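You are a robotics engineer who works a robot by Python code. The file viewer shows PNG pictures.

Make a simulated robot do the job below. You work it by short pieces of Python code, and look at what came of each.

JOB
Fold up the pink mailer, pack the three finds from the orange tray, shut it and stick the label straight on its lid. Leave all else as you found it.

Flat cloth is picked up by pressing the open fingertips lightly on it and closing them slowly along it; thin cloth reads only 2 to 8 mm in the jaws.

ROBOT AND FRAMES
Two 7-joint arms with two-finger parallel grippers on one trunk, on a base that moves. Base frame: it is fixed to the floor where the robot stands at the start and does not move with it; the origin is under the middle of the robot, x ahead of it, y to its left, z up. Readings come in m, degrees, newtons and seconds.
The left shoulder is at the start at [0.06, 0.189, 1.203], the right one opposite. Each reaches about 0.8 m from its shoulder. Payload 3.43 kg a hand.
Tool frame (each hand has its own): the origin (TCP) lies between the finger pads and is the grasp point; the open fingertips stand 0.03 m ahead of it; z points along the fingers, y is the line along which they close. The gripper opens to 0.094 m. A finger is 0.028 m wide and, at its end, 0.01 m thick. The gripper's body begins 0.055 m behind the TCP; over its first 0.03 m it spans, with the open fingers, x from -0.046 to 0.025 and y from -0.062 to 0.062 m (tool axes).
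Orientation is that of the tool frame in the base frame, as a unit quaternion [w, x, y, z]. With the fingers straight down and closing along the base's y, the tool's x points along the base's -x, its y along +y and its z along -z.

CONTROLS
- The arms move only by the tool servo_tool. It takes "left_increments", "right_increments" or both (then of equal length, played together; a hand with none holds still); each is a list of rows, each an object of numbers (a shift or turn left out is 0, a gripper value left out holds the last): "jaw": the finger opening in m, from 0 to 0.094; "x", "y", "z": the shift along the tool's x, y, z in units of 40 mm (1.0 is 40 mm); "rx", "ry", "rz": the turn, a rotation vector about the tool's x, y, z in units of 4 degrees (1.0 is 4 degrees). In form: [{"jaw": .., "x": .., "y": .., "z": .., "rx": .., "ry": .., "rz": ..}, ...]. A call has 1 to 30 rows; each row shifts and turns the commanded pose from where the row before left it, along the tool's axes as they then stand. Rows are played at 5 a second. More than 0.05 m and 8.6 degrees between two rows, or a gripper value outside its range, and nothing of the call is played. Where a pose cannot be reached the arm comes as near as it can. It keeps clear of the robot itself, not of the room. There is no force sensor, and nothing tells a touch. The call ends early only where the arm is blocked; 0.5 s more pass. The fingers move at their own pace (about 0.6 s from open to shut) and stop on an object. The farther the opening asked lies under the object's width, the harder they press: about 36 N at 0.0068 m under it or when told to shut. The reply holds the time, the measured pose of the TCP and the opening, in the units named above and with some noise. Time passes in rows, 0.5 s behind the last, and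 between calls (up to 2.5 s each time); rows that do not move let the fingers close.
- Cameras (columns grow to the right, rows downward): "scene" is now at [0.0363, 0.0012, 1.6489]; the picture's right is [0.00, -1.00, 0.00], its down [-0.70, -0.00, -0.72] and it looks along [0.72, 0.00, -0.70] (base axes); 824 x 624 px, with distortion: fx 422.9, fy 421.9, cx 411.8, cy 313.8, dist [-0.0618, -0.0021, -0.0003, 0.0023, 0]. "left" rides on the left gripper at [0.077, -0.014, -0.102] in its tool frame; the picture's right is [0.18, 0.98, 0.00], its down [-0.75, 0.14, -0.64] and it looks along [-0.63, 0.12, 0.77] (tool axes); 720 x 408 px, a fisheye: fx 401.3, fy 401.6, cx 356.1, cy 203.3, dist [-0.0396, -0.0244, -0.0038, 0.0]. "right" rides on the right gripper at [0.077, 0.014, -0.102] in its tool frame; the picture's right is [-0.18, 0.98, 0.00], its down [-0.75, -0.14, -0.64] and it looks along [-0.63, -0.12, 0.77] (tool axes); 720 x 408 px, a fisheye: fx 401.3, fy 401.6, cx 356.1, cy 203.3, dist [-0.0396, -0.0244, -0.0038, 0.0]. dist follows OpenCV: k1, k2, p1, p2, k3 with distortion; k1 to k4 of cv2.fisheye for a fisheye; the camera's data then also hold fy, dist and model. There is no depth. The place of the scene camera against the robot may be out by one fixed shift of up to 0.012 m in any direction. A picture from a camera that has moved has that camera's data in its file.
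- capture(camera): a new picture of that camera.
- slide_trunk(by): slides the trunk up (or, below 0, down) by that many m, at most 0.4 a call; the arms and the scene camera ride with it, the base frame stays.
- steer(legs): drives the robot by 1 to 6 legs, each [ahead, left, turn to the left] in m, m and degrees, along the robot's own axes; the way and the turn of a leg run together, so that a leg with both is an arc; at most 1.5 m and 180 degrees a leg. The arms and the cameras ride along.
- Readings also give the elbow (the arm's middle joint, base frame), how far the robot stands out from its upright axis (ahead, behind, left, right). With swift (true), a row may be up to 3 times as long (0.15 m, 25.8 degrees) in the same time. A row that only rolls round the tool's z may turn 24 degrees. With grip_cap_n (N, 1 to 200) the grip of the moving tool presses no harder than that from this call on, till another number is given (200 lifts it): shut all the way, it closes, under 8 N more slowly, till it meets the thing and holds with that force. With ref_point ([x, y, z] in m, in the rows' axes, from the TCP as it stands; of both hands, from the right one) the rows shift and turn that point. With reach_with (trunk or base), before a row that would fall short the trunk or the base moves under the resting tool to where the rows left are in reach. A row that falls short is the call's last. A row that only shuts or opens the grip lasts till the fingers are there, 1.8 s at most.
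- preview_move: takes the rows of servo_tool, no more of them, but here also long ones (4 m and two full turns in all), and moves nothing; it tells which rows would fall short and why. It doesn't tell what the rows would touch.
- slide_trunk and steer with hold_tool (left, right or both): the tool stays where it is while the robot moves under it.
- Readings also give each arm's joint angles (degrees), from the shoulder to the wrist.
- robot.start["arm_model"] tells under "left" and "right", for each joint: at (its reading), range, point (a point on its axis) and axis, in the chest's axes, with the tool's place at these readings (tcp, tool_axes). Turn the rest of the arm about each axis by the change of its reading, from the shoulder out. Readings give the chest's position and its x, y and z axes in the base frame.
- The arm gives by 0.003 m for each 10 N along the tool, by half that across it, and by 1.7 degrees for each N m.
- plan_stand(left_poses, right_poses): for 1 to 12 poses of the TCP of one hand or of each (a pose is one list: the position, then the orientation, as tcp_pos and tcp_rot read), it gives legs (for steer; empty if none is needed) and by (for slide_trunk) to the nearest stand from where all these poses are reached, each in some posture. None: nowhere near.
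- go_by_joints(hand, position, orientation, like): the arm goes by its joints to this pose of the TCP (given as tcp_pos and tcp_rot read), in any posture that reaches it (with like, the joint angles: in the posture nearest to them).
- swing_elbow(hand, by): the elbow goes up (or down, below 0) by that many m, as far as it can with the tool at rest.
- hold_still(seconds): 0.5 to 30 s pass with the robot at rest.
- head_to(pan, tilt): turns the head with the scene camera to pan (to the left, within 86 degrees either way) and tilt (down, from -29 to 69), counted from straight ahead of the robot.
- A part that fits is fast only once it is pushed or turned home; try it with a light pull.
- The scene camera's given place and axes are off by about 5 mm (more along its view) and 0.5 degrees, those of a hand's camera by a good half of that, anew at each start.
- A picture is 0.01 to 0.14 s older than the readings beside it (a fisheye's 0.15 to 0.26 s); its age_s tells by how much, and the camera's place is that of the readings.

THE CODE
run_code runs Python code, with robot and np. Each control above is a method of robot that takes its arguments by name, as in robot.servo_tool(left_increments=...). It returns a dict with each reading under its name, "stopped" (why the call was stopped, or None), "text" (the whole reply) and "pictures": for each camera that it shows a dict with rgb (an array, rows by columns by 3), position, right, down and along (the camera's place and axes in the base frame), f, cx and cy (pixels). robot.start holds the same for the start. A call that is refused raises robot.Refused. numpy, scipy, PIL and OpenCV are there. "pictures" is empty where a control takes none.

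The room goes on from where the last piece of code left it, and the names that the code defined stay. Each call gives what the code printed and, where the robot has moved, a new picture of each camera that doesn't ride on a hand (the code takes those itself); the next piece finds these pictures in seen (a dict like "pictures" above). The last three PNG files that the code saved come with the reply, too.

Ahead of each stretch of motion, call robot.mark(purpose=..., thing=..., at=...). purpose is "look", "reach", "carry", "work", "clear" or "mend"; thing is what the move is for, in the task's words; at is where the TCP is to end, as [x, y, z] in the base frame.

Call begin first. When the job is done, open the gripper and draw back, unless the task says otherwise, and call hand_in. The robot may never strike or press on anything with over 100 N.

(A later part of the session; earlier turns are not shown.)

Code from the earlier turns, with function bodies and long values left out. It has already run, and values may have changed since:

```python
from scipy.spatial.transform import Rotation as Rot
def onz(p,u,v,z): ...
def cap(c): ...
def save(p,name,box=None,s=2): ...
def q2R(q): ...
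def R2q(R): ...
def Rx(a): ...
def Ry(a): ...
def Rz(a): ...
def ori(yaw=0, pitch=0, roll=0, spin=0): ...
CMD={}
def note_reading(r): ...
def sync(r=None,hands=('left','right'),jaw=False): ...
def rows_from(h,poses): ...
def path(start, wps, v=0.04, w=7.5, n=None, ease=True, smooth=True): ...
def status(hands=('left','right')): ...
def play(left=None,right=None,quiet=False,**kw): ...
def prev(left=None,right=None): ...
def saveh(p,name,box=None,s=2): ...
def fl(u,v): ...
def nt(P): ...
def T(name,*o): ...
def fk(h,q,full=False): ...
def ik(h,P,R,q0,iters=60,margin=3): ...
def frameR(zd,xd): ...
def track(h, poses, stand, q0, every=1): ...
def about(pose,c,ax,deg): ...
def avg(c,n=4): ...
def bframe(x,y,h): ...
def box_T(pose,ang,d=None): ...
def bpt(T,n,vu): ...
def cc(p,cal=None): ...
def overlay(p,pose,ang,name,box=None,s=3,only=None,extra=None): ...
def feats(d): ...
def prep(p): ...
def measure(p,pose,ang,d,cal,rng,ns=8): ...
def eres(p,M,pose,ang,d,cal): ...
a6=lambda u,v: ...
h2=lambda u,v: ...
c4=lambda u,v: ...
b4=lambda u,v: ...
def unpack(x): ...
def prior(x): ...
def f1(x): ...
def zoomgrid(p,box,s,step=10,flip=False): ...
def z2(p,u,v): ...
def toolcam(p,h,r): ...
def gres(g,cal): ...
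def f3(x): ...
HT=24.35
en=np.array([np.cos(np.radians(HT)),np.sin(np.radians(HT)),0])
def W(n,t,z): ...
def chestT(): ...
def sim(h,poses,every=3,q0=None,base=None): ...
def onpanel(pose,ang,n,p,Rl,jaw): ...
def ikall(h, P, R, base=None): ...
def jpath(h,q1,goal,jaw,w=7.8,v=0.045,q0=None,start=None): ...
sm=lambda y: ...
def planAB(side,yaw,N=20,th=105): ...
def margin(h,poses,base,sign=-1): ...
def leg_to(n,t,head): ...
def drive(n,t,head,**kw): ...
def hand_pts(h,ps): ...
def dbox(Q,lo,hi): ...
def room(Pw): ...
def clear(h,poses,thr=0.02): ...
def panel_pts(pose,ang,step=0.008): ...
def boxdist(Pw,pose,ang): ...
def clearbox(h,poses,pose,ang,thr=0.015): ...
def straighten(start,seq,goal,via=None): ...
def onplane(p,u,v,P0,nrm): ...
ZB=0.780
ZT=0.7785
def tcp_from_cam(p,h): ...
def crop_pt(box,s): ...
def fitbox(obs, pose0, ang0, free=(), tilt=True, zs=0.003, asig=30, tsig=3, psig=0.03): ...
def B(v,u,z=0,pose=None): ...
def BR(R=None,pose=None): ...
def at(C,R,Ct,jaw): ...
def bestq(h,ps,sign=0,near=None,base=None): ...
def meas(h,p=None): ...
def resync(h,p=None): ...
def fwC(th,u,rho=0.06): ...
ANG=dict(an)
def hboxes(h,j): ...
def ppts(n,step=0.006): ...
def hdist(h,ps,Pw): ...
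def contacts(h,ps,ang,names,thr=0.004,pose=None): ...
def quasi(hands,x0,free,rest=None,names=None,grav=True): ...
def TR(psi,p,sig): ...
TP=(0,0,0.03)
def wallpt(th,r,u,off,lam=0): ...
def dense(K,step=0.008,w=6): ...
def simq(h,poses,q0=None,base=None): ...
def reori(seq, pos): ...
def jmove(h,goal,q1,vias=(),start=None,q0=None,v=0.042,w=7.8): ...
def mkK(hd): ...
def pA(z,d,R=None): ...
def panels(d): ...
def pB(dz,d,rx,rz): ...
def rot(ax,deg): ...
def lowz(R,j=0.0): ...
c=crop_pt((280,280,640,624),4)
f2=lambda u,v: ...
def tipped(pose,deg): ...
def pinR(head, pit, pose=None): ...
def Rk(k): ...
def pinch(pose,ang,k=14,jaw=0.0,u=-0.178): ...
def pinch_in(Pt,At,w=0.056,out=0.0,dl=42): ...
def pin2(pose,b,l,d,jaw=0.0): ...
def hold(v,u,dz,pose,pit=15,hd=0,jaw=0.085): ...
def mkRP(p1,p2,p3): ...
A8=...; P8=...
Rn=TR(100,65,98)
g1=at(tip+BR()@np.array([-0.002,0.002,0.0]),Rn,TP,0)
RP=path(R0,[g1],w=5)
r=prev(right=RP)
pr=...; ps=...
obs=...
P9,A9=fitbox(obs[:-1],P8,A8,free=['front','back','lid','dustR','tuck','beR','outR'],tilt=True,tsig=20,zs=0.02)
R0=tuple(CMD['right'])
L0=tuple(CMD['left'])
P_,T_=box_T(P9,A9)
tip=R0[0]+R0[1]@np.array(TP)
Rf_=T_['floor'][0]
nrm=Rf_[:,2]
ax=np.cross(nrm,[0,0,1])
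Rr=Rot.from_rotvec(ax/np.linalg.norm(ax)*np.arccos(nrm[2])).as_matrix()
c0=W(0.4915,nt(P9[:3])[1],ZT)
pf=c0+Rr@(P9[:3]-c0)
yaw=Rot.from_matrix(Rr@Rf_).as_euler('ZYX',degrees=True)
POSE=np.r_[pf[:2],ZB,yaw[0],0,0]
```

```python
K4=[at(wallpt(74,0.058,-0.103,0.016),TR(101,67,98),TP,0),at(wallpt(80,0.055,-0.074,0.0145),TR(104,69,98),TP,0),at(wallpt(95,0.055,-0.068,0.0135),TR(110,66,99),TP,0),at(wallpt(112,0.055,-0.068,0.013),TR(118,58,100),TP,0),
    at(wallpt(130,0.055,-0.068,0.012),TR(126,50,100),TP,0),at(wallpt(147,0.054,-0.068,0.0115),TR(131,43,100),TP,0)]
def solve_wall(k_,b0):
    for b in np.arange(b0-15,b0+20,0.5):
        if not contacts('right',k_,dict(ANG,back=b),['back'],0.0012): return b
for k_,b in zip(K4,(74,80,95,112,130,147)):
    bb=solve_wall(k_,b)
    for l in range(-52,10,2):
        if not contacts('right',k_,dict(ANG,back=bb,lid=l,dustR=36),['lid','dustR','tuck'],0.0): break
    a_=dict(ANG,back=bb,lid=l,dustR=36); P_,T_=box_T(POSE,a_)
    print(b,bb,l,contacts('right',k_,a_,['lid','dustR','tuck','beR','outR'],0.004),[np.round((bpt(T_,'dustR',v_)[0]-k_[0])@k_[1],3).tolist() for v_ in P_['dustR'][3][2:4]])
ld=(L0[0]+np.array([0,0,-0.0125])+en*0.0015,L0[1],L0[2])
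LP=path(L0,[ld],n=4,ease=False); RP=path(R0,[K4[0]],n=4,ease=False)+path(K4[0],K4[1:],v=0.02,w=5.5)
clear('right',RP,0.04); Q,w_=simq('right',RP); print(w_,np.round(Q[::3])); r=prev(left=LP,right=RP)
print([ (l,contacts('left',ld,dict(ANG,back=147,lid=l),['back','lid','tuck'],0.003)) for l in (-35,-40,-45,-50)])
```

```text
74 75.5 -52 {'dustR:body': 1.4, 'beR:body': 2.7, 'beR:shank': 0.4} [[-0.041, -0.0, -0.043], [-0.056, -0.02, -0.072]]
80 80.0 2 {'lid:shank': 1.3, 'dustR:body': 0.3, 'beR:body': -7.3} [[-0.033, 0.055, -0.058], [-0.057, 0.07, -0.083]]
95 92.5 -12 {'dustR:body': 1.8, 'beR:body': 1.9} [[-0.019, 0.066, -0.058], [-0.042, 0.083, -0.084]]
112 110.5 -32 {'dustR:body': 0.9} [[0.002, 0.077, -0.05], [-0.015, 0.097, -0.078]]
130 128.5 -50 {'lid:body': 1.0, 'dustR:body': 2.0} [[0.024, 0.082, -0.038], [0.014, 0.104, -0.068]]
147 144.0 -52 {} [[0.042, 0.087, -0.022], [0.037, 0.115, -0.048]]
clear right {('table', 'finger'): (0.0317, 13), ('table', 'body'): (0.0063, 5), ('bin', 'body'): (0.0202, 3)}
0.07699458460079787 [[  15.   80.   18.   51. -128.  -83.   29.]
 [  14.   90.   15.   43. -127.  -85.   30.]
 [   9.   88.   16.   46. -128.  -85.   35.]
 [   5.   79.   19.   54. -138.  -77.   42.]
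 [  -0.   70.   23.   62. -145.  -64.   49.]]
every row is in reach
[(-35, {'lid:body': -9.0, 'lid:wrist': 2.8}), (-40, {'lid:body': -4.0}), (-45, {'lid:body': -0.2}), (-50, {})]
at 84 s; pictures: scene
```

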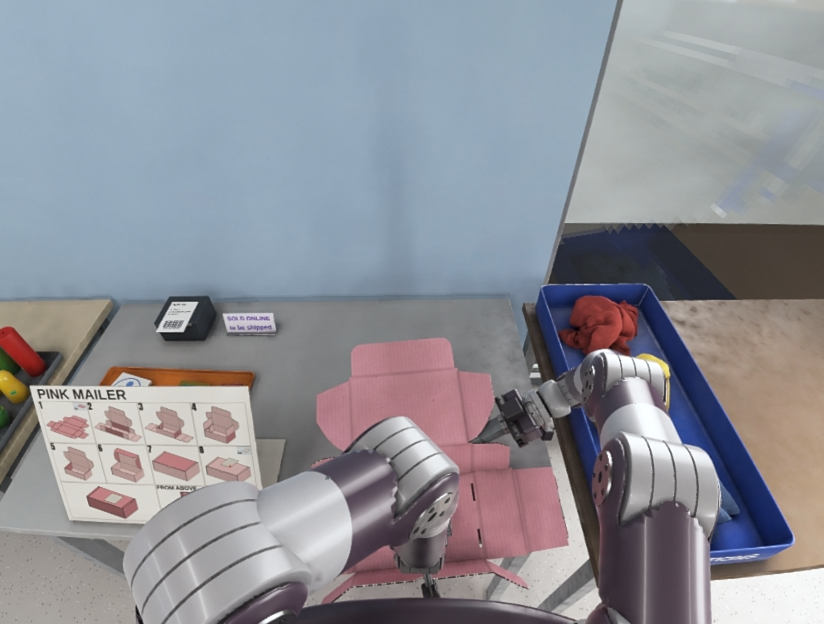

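```python
K4=[at(wallpt(74,0.059,-0.104,0.016),TR(101,66,98),TP,0),at(wallpt(92,0.057,-0.096,0.0135),TR(108,65,99),TP,0),at(wallpt(112,0.056,-0.086,0.0125),TR(118,58,100),TP,0)]
for k_,b in zip(K4,(74,92,112)):
    bb=solve_wall(k_,b); print(b,bb,contacts('right',k_,dict(ANG,back=bb,lid=-50,dustR=34),['lid','dustR','tuck','beR','outR'],0.004))
LP=path(L0,[ld],n=4,ease=False); RP=path(R0,[K4[0]],n=4,ease=False)+path(K4[0],K4[1:],v=0.012,w=5)
clear('right',RP,0.03); r=prev(left=LP,right=RP)
if 'every row is in reach' in r['text']:
    robot.mark(purpose='work',thing='pink mailer: back wall',at=list(map(float,RP[-1][0])))
    play(left=LP,right=RP)
    ps=avg('scene');pr=avg('right');pl=avg('left')
    A10=dict(ANG,back=111,lid=-48,dustR=32,front=77)
    overlay(ps,POSE,A10,'s.png',(280,280,640,624),4);overlay(pr,POSE,A10,'r.png',None,2);overlay(pl,POSE,A10,'l.png',None,2)
```

```text
74 76.5 {'dustR:body': -0.4, 'beR:shank': 2.1}
92 89.5 {'lid:tip': 2.5, 'lid:shank': 0.8, 'dustR:body': -4.0, 'dustR:tip': 2.9, 'dustR:shank': 0.7, 'beR:shank': 2.0}
112 111.5 {'dustR:body': -4.4}
clear right {('table', 'body'): (0.0145, 3), ('bin', 'body'): (0.0242, 3)}
every row is in reach
t 86.9 rows 10
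left pos [ 0.5809 -0.0386  0.8162] err mm [-3.3  1.3  5.5] rot err [0.1 0.7 0.1] jaw 0.0839 q [-48.7, 33.2, 70.8, 77.9, 48.1, -28.6, 3.4]
right pos [ 0.7318 -0.0914  0.8548] err mm [10.4 -2.5  2.3] rot err [ 1.8 -1.3 -1.4] jaw 0.0 q [9.0, 79.4, 18.3, 52.6, -137.7, -78.4, 38.6]
at 87 s; pictures: scene, s.png, r.png, l.png
```

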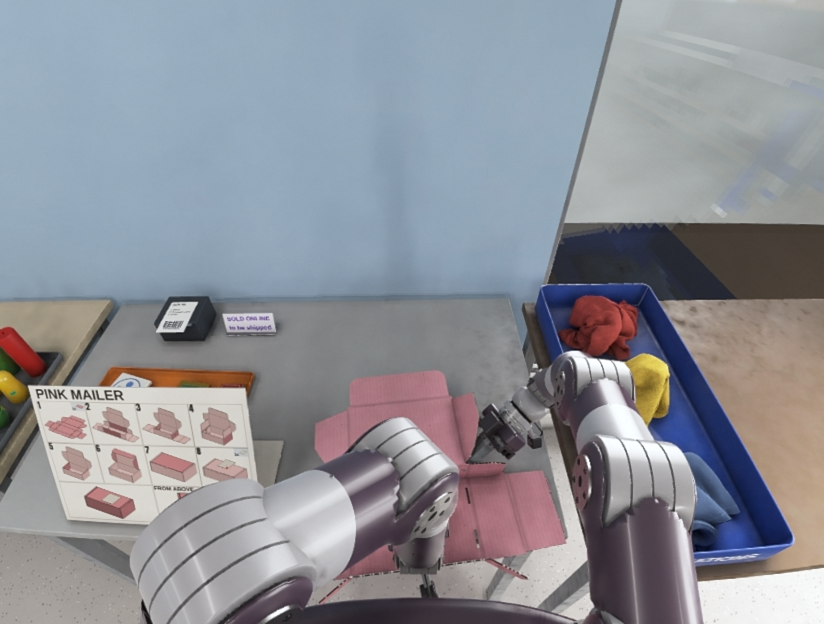

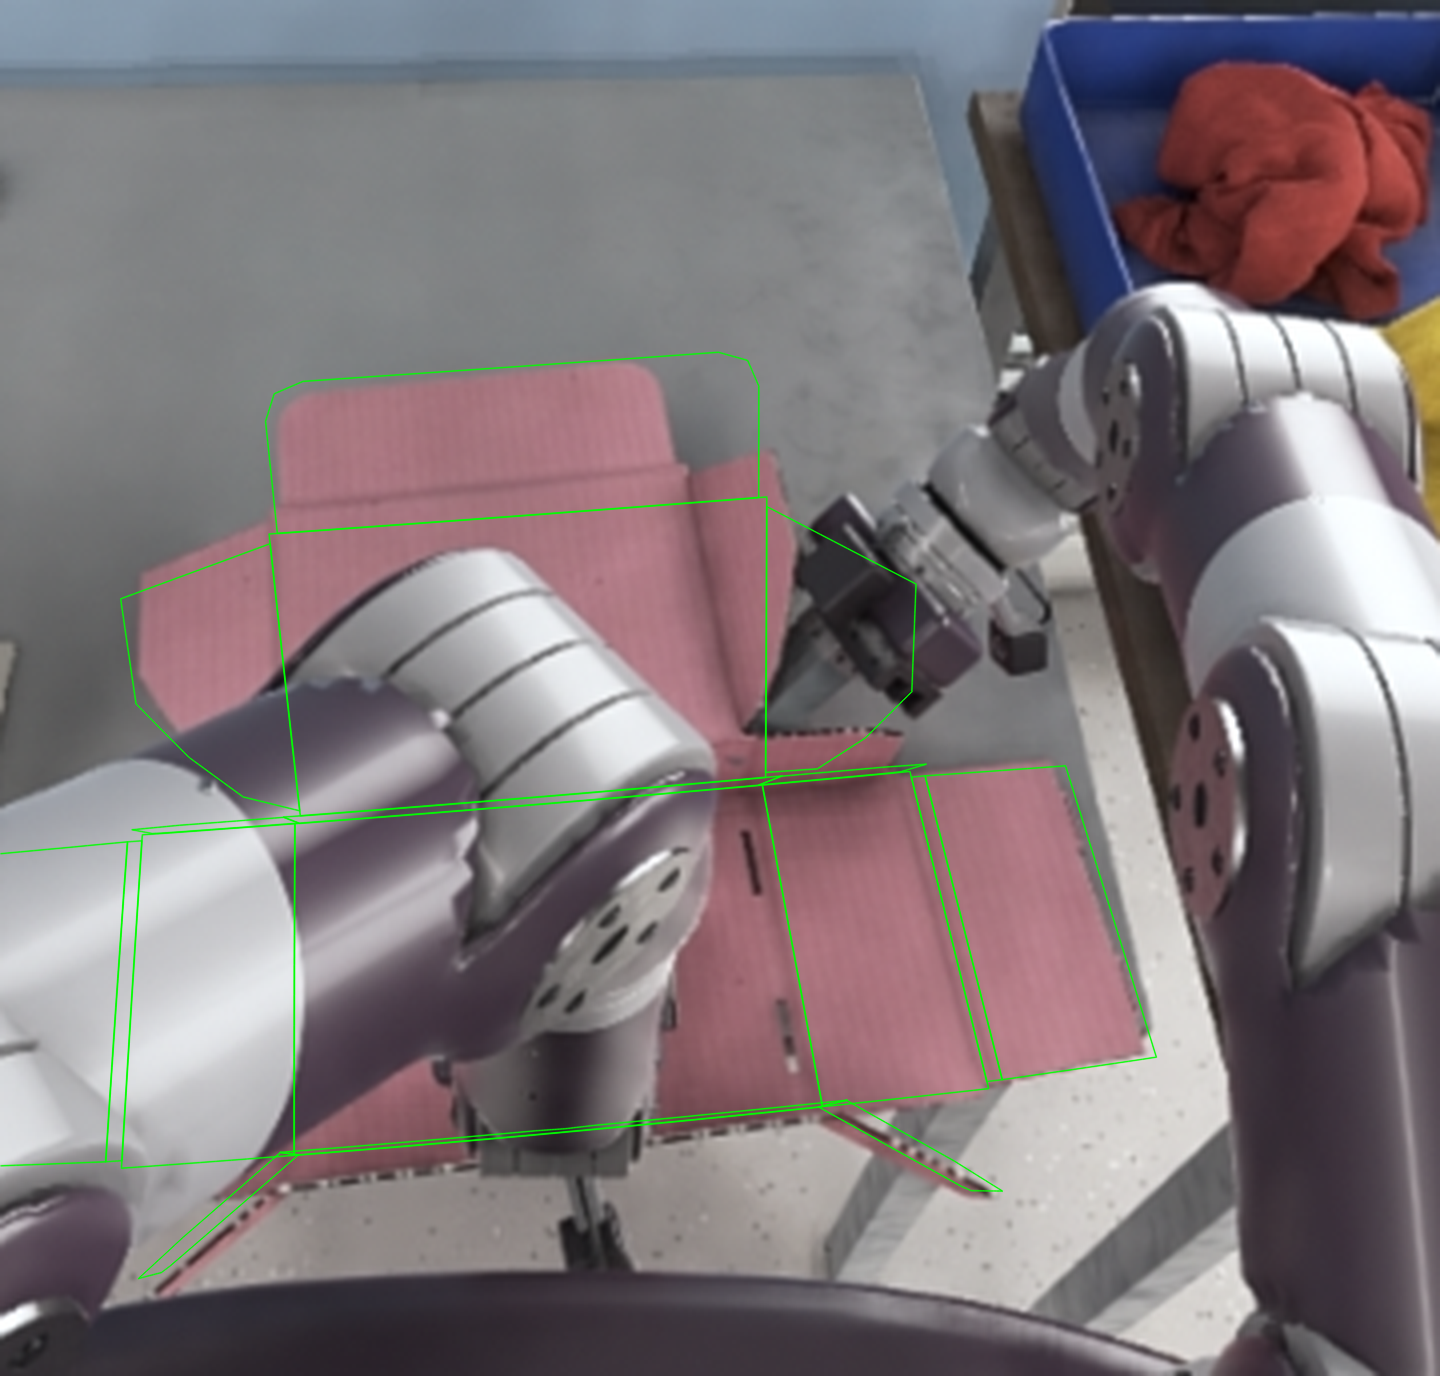

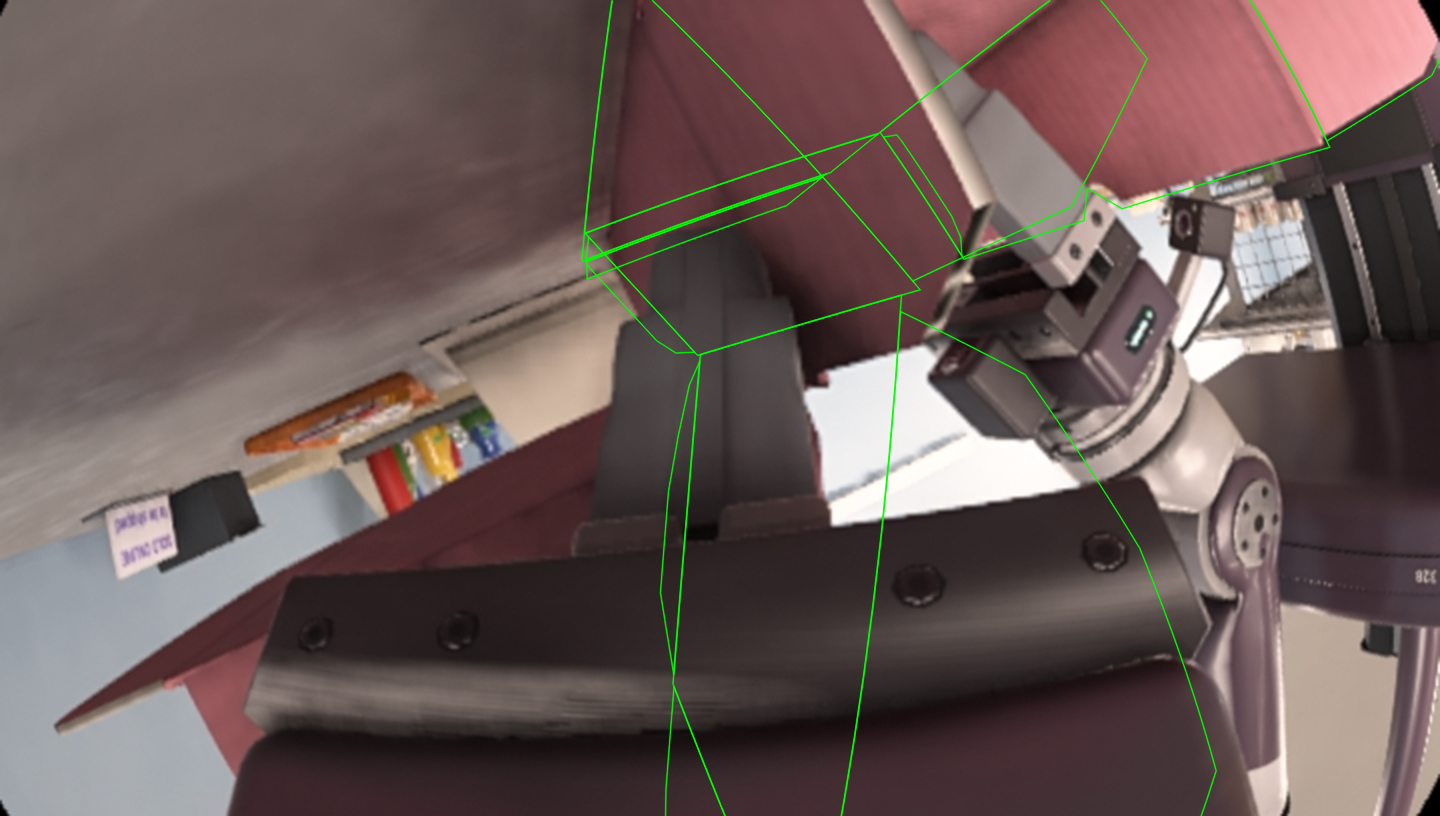

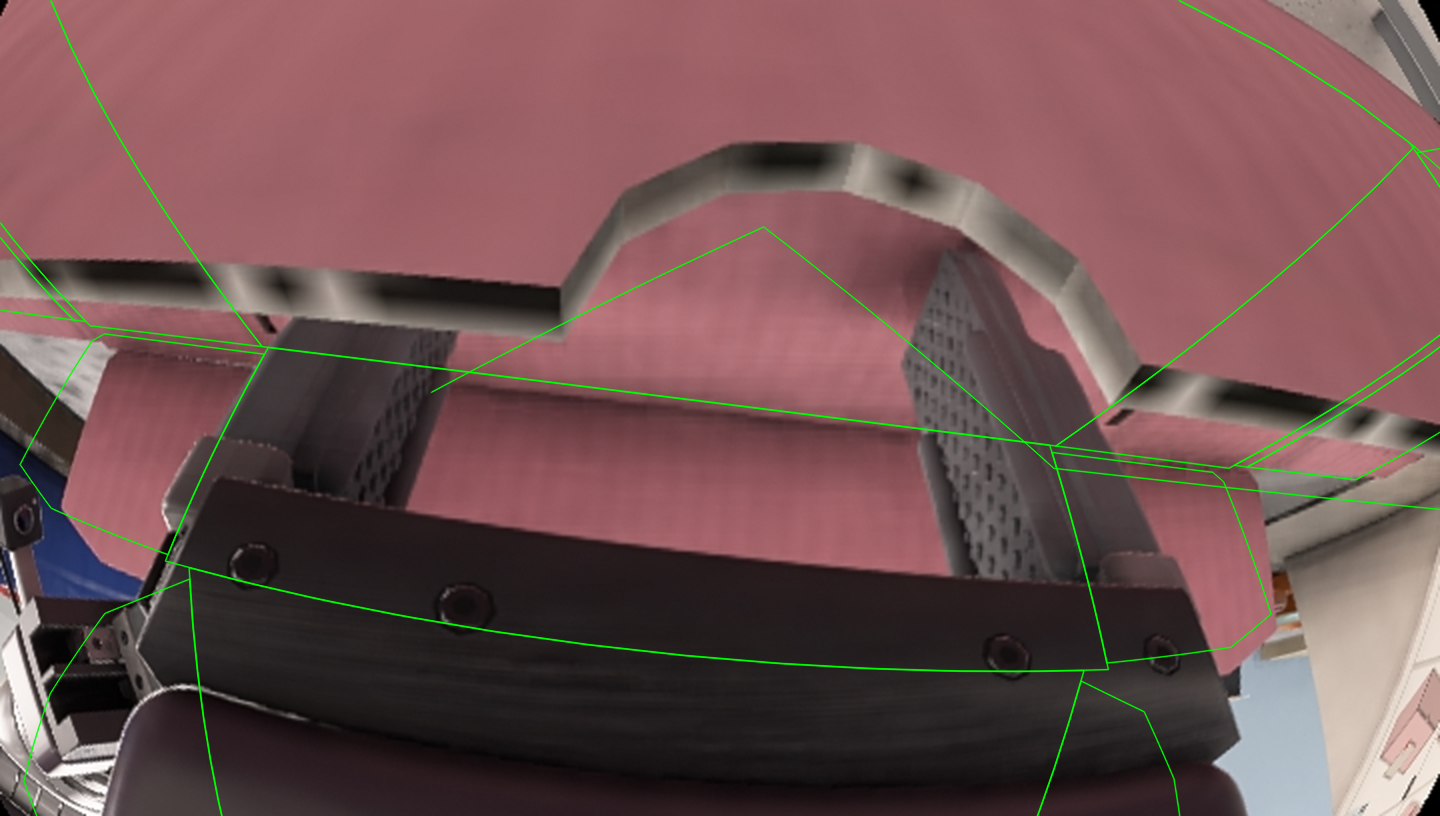

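```python
R0=tuple(CMD['right'])
z_=R0[1][:,2]
b1=(R0[0]-z_*0.035,R0[1],0)
b2=at(B(0.155,-0.175,0.095),TR(100,56,75),TP,0.0)
b3=at(B(0.185,-0.205,0.095),TR(90,52,45),TP,0.02)
RP=path(R0,[b1,b2,b3],v=0.025,w=7.5)
print([np.round(BR().T@(p_[0]+p_[1]@np.array(TP)-POSE[:3]),3).tolist() for p_ in RP]); clear('right',RP,0.04); r=prev(right=RP)
if 'every row is in reach' in r['text']:
    robot.mark(purpose='mend',thing='pink mailer: right dust flap',at=list(map(float,RP[-1][0])))
    play(right=RP); status(['left'])
    ps=avg('scene');pr=avg('right');pl=avg('left')
    A10=dict(ANG,back=30,lid=-30,dustR=32,front=77)
    overlay(ps,POSE,A10,'s.png',(280,280,640,624),4);overlay(pr,POSE,A10,'r.png',None,2);overlay(pl,POSE,A10,'l.png',None,2)
```

```text
[[0.075, -0.096, 0.065], [0.086, -0.114, 0.076], [0.104, -0.132, 0.084], [0.125, -0.15, 0.09], [0.145, -0.166, 0.094], [0.158, -0.178, 0.095], [0.168, -0.188, 0.095], [0.177, -0.197, 0.096], [0.183, -0.203, 0.095], [0.185, -0.205, 0.095]]
clear right {('bin', 'body'): (0.0173, 5)}
every row is in reach
STOPPED stopped in row 4 (left hand): the arm was blocked; the commanded pose is now the measured one
clock: 87.9
left_tcp_pos: [0.5833, -0.0393, 0.8189]
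left_tcp_rot: [0.228, -0.219, 0.947, 0.05]
left_opening: 0.0848
left_joint angles: [-48.9, 32.9, 70.3, 78.3, 48.2, -28.1, 2.9]
left_elbow: [0.4697, -0.0682, 1.2766]
right_tcp_pos: [0.7476, -0.1003, 0.8689]
right_tcp_rot: [-0.078, 0.784, -0.389, -0.477]
right_opening: 0.0
right_joint angles: [10.7, 79.7, 16.2, 51.1, -139.7, -81.7, 41.7]
right_elbow: [0.7128, -0.2426, 1.1863]
right joints allow a turn about the tool's z of: [130.0, -220.0]
trunk travel left (down, up): [-0.782, 0.208]
robot x, y, heading: [0.2858, -0.1687, 24.2]
stands out: [0.602, 0.263, 0.281, 0.336]
chest position: [0.2858, -0.1685, 1.2093]
chest axes: [[0.9124, 0.4092, -0.0023], [-0.4092, 0.9125, 0.0005], [0.0023, 0.0005, 1.0]]
head pan, tilt: [0.2, 44.1]
stopped in row 4 (left hand): the arm was blocked; the commanded pose is now the measured one
t 87.9 rows 10
right pos [ 0.7476 -0.1003  0.8689] err mm [-121.7   44.7  -24.6] rot err [ 19.8 -13.6  41.4] jaw 0.0 q [10.7, 79.7, 16.2, 51.1, -139.7, -81.7, 41.7]
left pos [ 0.5833 -0.0393  0.8189] err mm [-0.9  0.6  8.2] rot err [-0.2  0.8 -0.4] jaw 0.0848 q [-48.9, 32.9, 70.3, 78.3, 48.2, -28.1, 2.9]
at 88 s; pictures: scene, s.png, r.png, l.png
```

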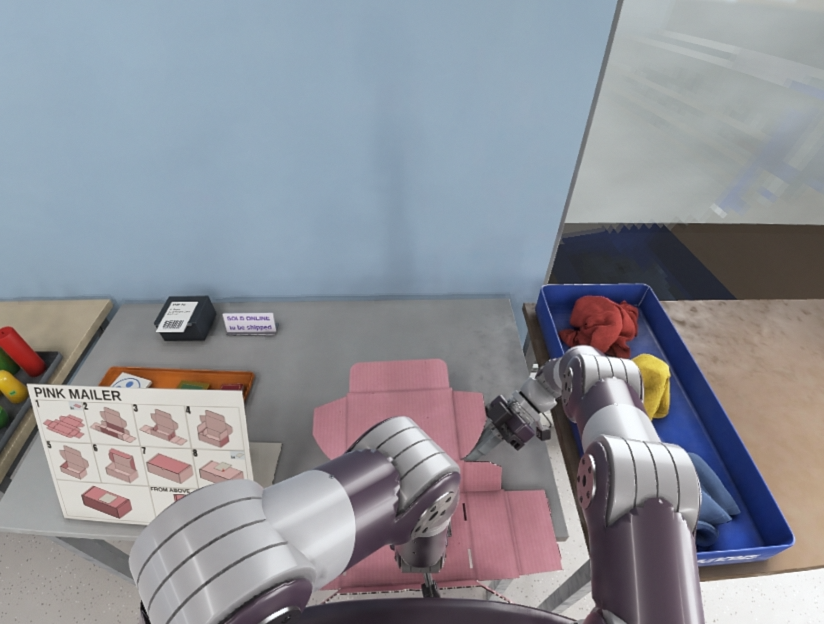

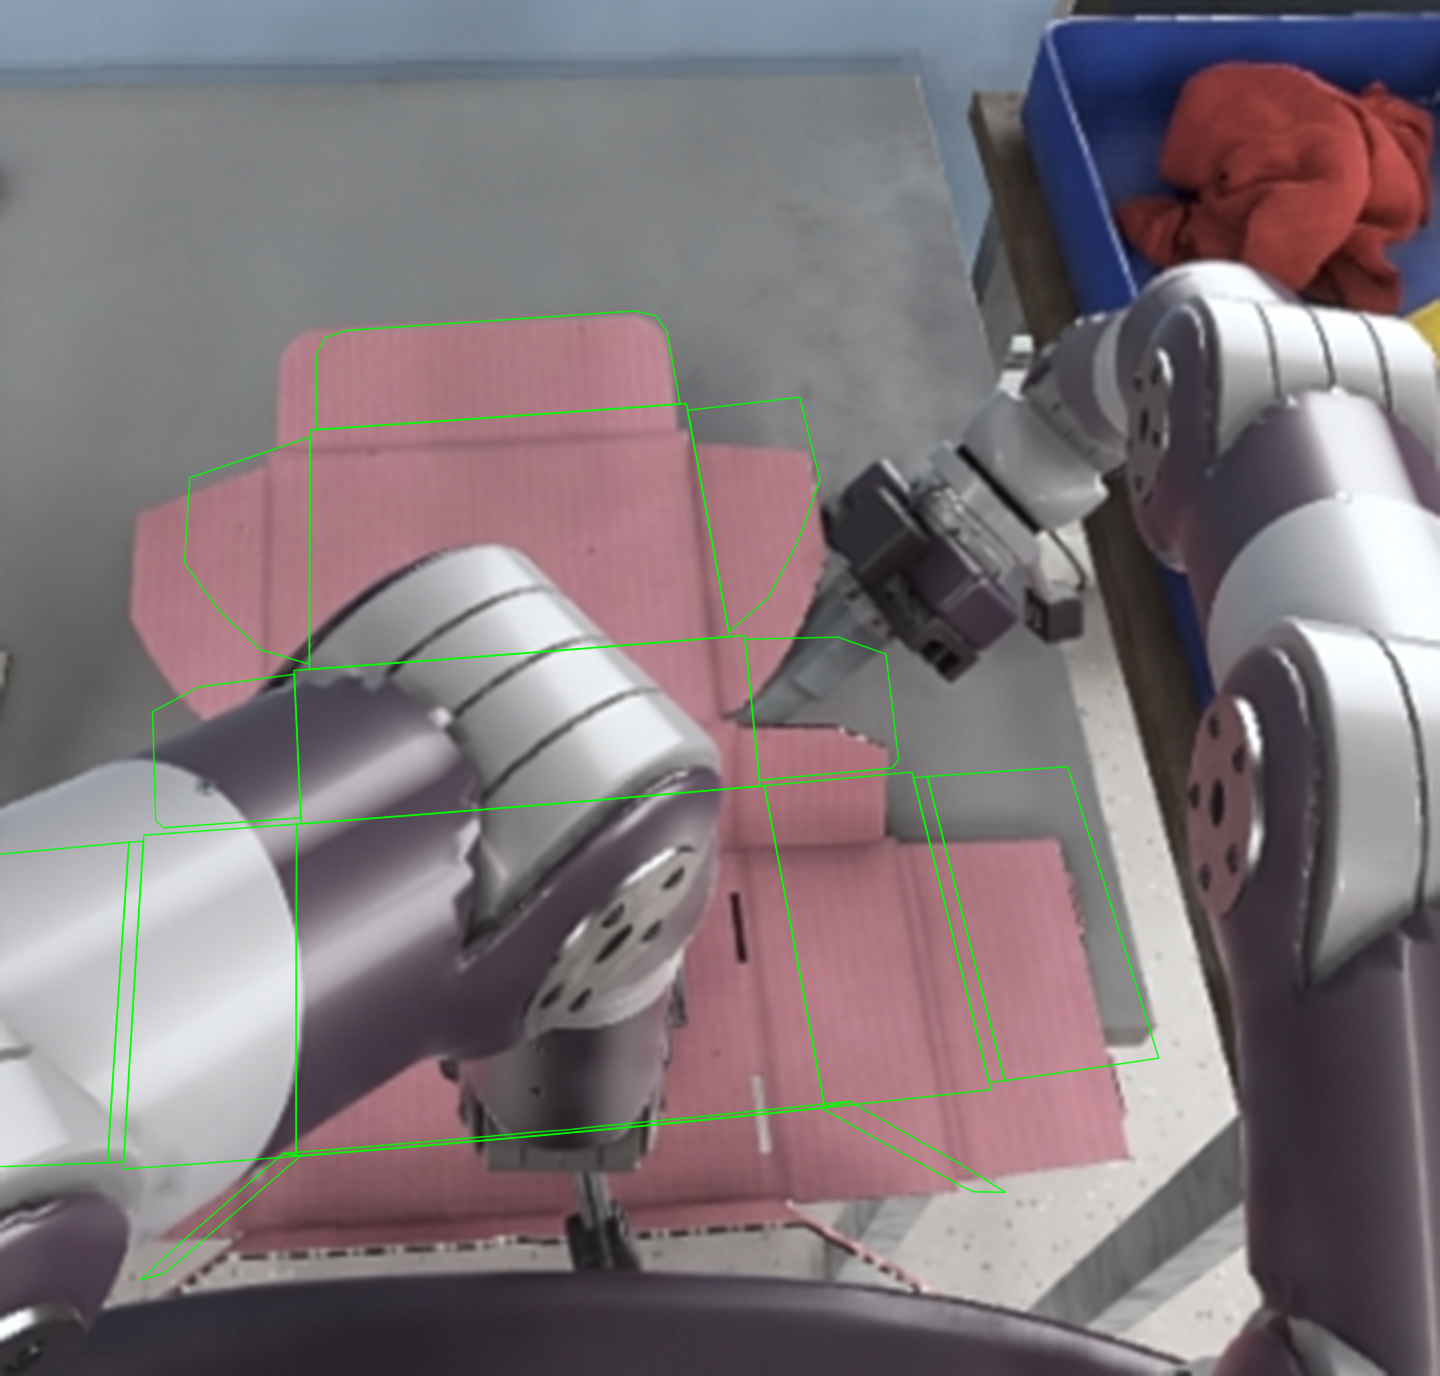

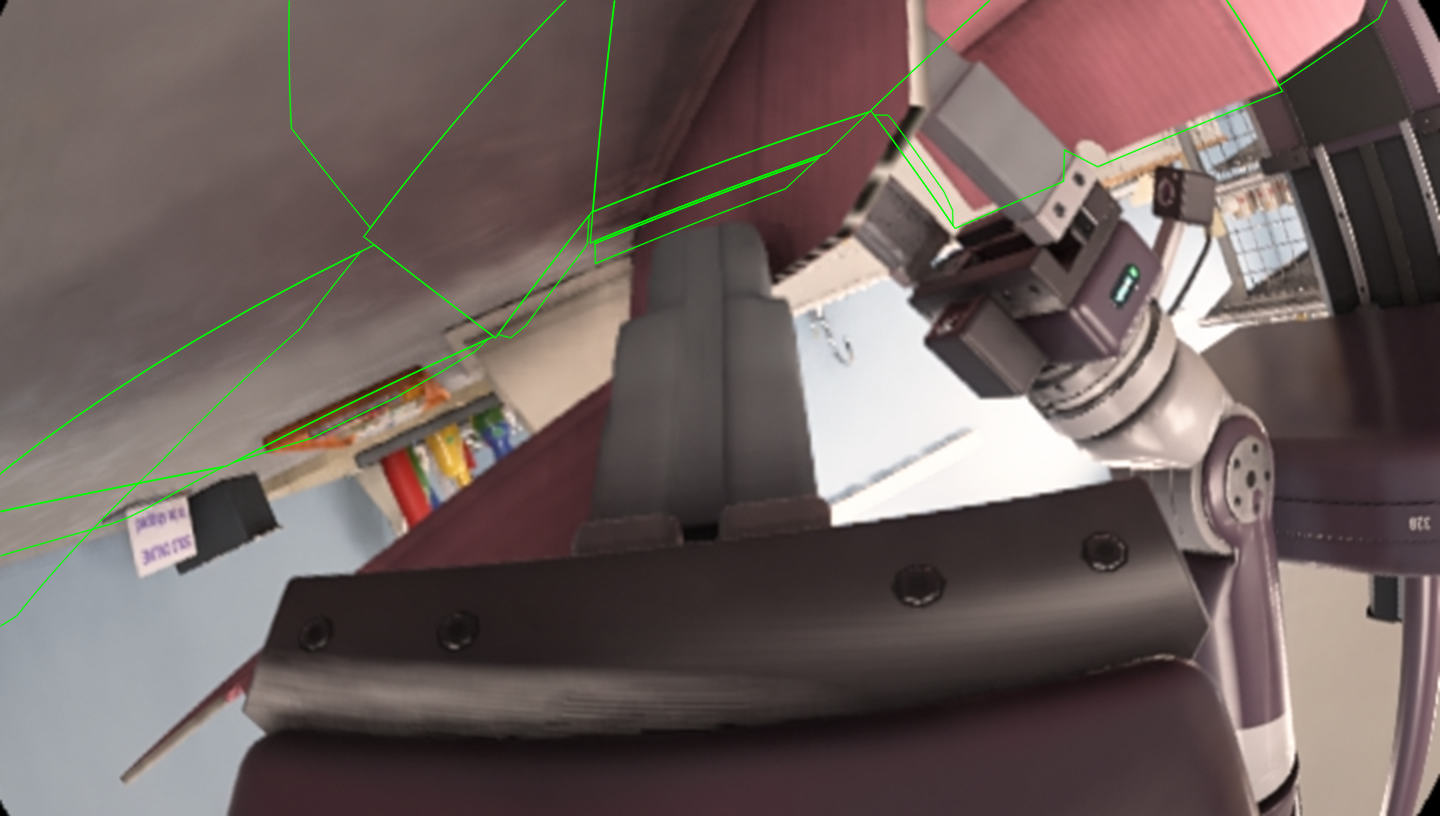

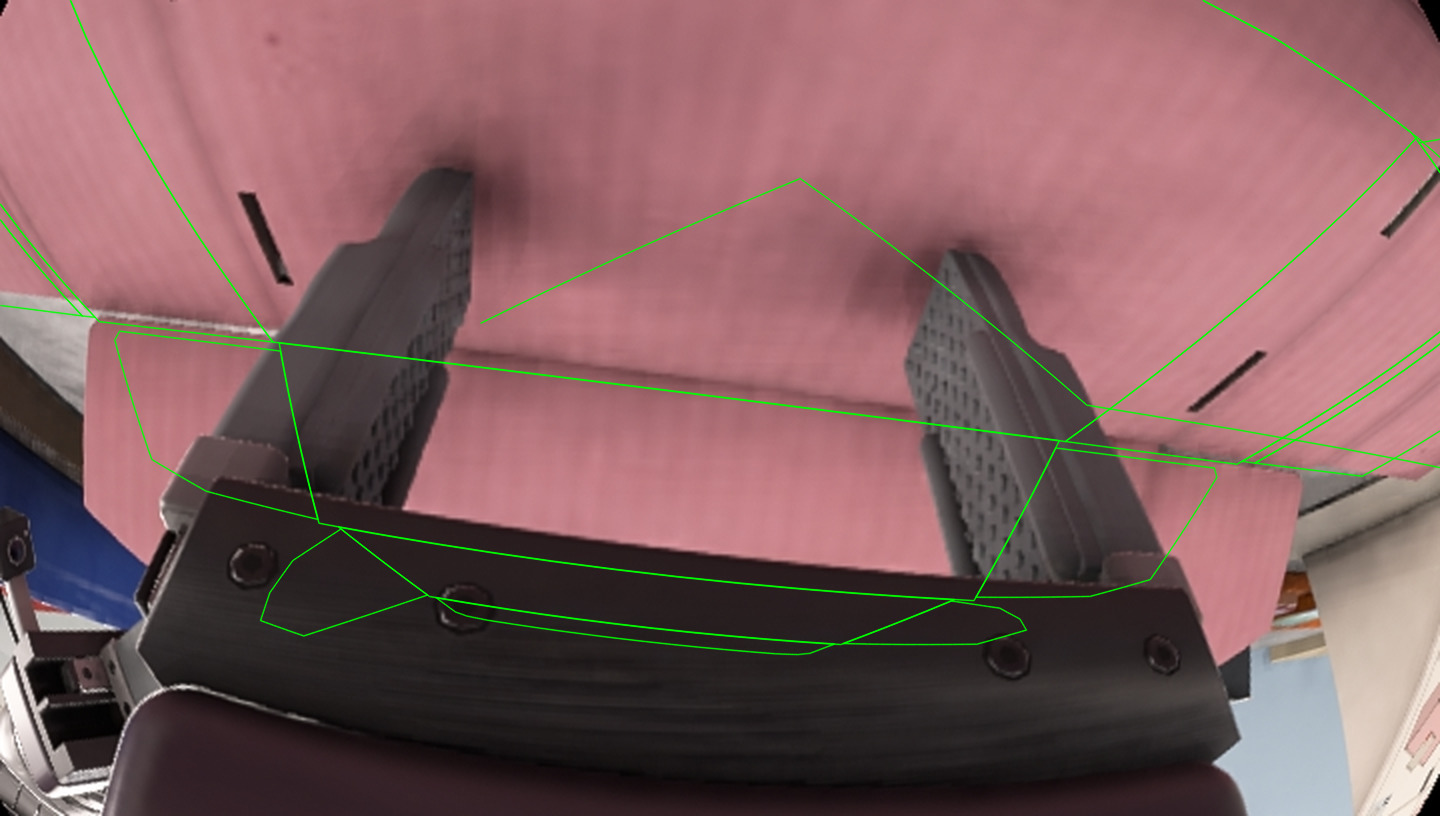

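```python
resync('left',pl); resync('right',pr); R0=tuple(CMD['right']); L0=tuple(CMD['left'])
obs=[(ps,'inR',2,c(1058,841)),(ps,'inR',1,c(1129,1157)),(ps,'lid',2,c(687,430)),(ps,'dustR',4,c(809,453)),(ps,'tuck',0,c(278,455)),(ps,'dustL',4,c(138,516)),(ps,'dustL',3,c(131,617)),(ps,'beR',3,c(886,746)),(ps,'outR',2,c(895,838)),
(ps,'front',5,c(802,1224)),(ps,'front',1,c(228,1256)),(ps,'floor',3,c(789,1203)),(ps,'lid',3,c(727,716)),(pr,'beR',3,h2(918,105)),(pr,'beR',4,h2(848,228)),(ps,'tuck',('l',3,4),c(470,322)),(pl,'beR',1,h2(97,322)),(pl,'beL',1,h2(1295,472)),(pl,'floor',('l',1,2),h2(700,381))]
P9,A9=fitbox(obs,np.r_[W(0.5,-0.262,ZB),HT+2,-8,0],dict(A9,back=55,lid=-50),free=['front','back','lid','dustR','tuck','beR','outR','beL'],tilt=True,tsig=20,zs=0.02)
print(contacts('right',R0,A9,['back','beR','dustR','lid'],0.02,pose=P9))
P_,T_=box_T(P9,A9); tip=R0[0]+R0[1]@np.array(TP); print('tip in back',T_['back'][0].T@(tip-T_['back'][1]),'in lid',T_['lid'][0].T@(tip-T_['lid'][1]))
for v_ in P_['dustR'][3][1:5]: print(np.round((bpt(T_,'dustR',v_)[0]-R0[0])@R0[1],4))
for s_ in (1,-1):
    tp=L0[0]+L0[1]@np.array([0.014,s_*0.047,0.03]); print(nt(tp),T_['floor'][0].T@(tp-T_['floor'][1]))
print(nt(bpt(T_,'inL',P_['inL'][3])[1]),nt(bpt(T_,'inL',P_['inL'][3])[2]))
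overlay(ps,P9,A9,'s.png',(200,300,620,624),3.4); save(ps,'t.png',(0,340,330,560),4); save(pr,'r.png',(400,0,720,280),4)
```

```text
[[-0.3, -1.0], [-0.4, 0.3], [-0.0, 1.6], [0.9, -1.2], [-0.1, 0.4], [-0.0, -1.1], [-0.2, -0.5], [0.4, -2.3], [0.0, -0.2], [1.2, -0.5], [-0.3, 0.4], [-1.1, -0.9], [-1.3, 1.6], [-0.6, 0.1], [0.4, 0.9], [-0.0, 0.0], [-2.5, -5.3], [-0.1, 0.6], [-2.1, 0.0]]
nt [ 0.4974 -0.2573  0.7781] skew 2.7 tilt [-8.7 -0.2] {'front': (80.2, 2.0), 'back': (54.6, 1.8), 'lid': (-53.9, 1.2), 'dustR': (32.0, 3.2), 'tuck': (5.3, 4.4), 'beR': (-0.8, 0.6), 'outR': (-0.9, 1.4), 'beL': (-2.3, 1.4)}
{'back:tip': 5.4, 'back:tip2': 19.4, 'beR:tip': -4.4, 'beR:shank': 3.2, 'dustR:body': -8.5, 'dustR:tip': 3.2, 'dustR:shank': 4.7, 'dustR:tip2': 3.3, 'dustR:shank2': 3.6, 'lid:tip': 11.9, 'lid:tip2': 3.8, 'lid:shank2': 16.3}
tip in back [ 0.1556 -0.1279 -0.012 ] in lid [ 0.166  -0.1279 -0.0086]
[-0.0145  0.0068  0.012 ]
[-0.0168 -0.004  -0.0201]
[-0.0204 -0.0218 -0.0538]
[-0.0296 -0.0711 -0.0809]
[ 0.5145 -0.2294  0.7854] [0.0193 0.0271 0.0045]
[ 0.5175 -0.3233  0.7856] [ 0.018  -0.0669  0.0046]
[0.4106 0.026  0.7658] [0.5574 0.0329 0.7884]
at 88 s; pictures: s.png, t.png, r.png
```

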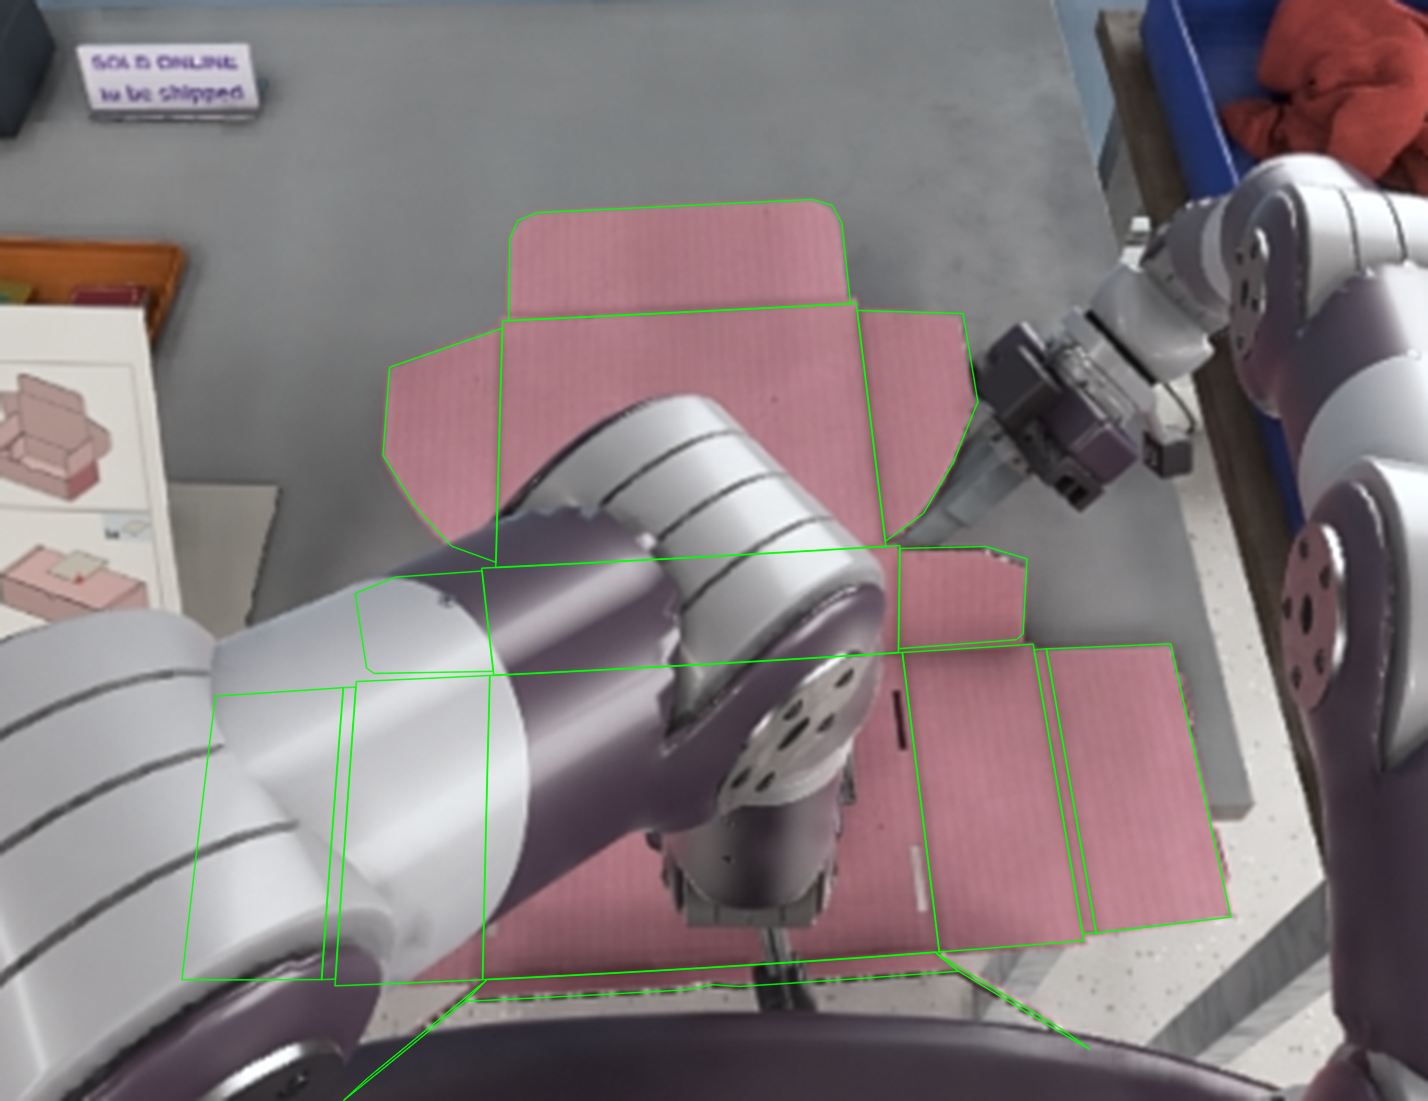

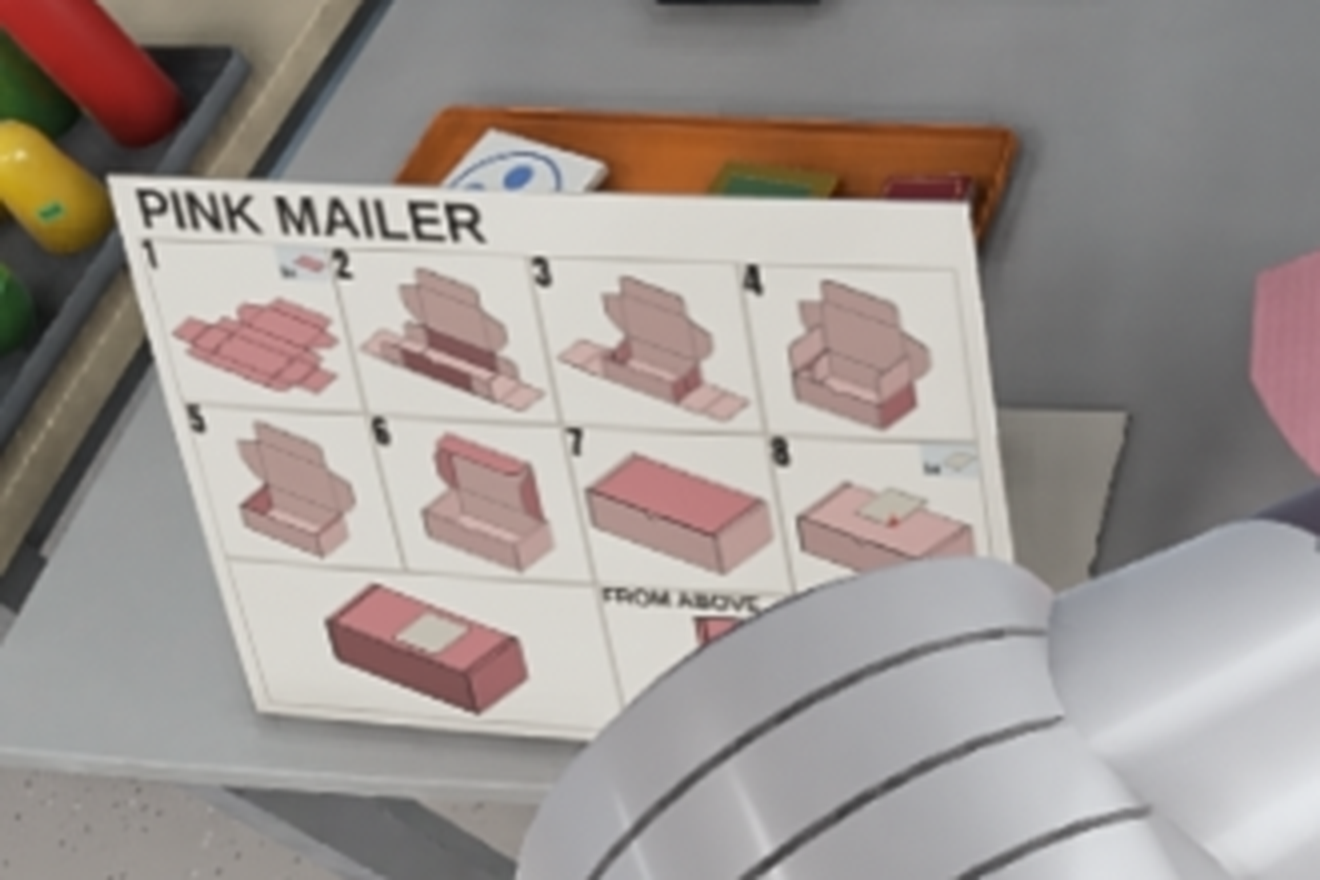

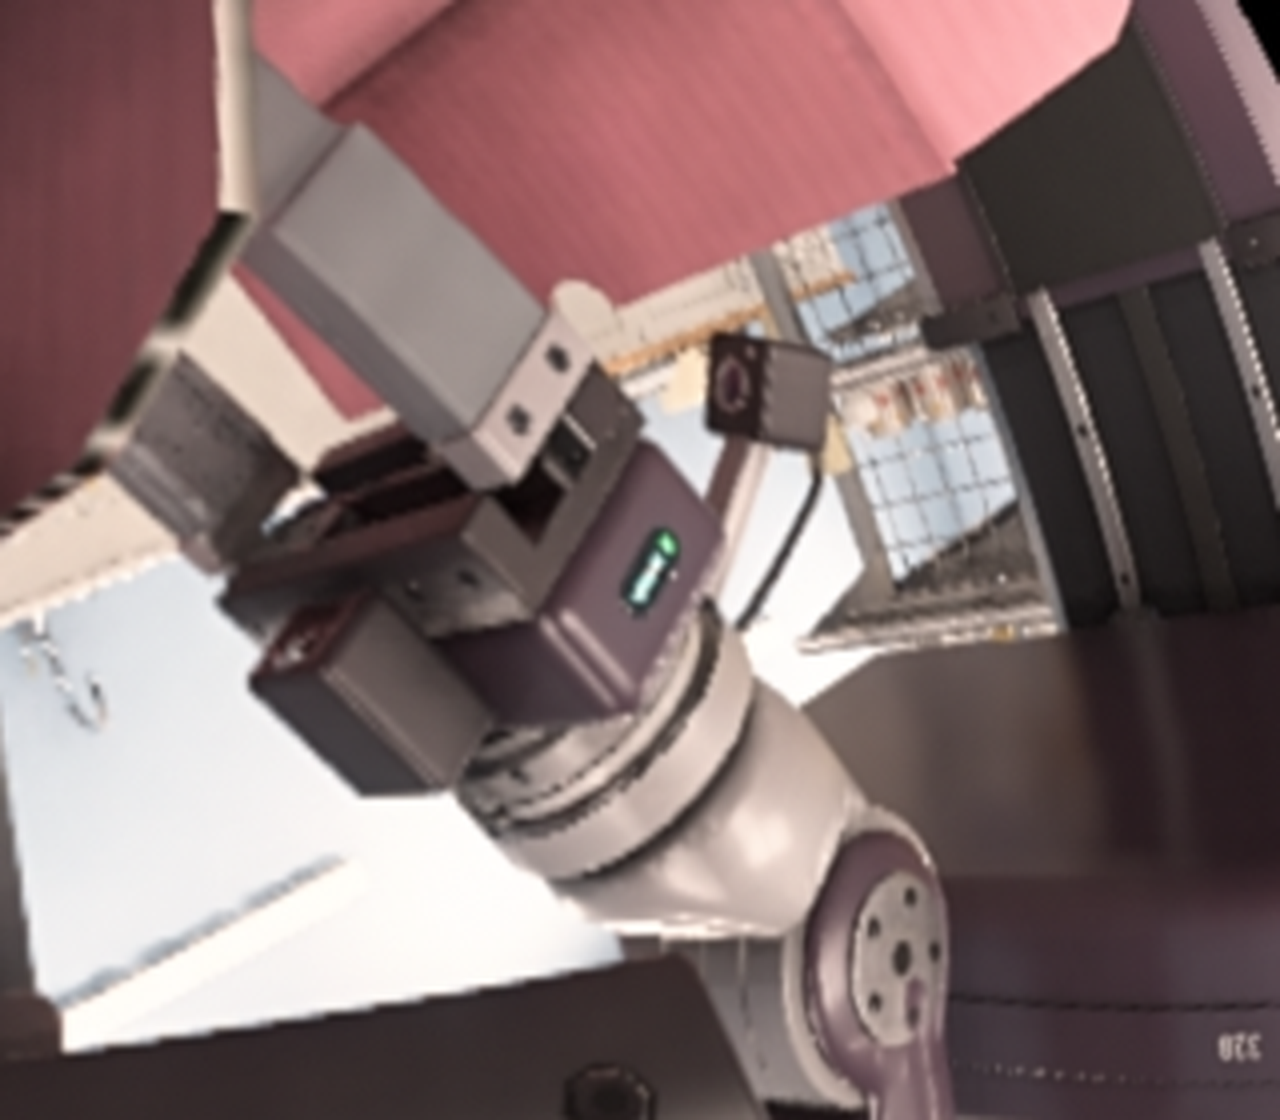

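```python
POSE=np.r_[W(0.498,-0.2573,ZB),HT+2.7,0,0]
z_=R0[1][:,2]
b1=(R0[0]+BR()@np.array([0.008,-0.022,0.003]),R0[1],0)
b2=at(tip+BR()@np.array([0.028,-0.055,0.006]),TR(108,56,85),TP,0.0)
b3=at(tip+BR()@np.array([0.05,-0.078,0.012]),TR(98,53,60),TP,0.01)
RP=path(R0,[b1,b2,b3],v=0.016,w=7.5)
ld=(L0[0]+np.array([0,0,-0.007]),L0[1],L0[2]); LP=path(L0,[ld],n=3,ease=False)
print([np.round(BR().T@(p_[0]+p_[1]@np.array(TP)-POSE[:3]),3).tolist() for p_ in RP]); clear('right',RP,0.04); r=prev(left=LP,right=RP)
if 'every row is in reach' in r['text']:
    robot.mark(purpose='mend',thing='pink mailer: right dust flap',at=list(map(float,RP[-1][0])))
    play(left=LP,right=RP)
    ps=avg('scene');pr=avg('right');pl=avg('left')
    A10=dict(ANG,back=38,lid=-47,dustR=32,front=80)
    overlay(ps,POSE,A10,'s.png',(280,280,640,624),4);overlay(pr,POSE,A10,'r.png',None,2);overlay(pl,POSE,A10,'l.png',None,2)
```

```text
[[0.126, -0.136, 0.074], [0.131, -0.15, 0.076], [0.139, -0.165, 0.077], [0.148, -0.179, 0.079], [0.156, -0.188, 0.08], [0.163, -0.197, 0.082], [0.17, -0.203, 0.084], [0.173, -0.206, 0.085]]
clear right {('bin', 'body'): (0.0108, 5)}
every row is in reach
t 90.4 rows 8
left pos [ 0.5824 -0.0416  0.8152] err mm [-0.6 -2.2  3.6] rot err [ 0.4 -0.5 -0. ] jaw 0.0849 q [-49.3, 34.1, 70.0, 77.6, 48.8, -28.7, 2.7]
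right pos [ 0.821  -0.1547  0.883 ] err mm [ 0.1 -1.4 -0.2] rot err [ 0.3 -0.2 -0.2] jaw 0.0103 q [21.0, 77.7, 13.7, 52.5, -135.4, -76.1, 68.8]
at 90 s; pictures: scene, s.png, r.png, l.png
```

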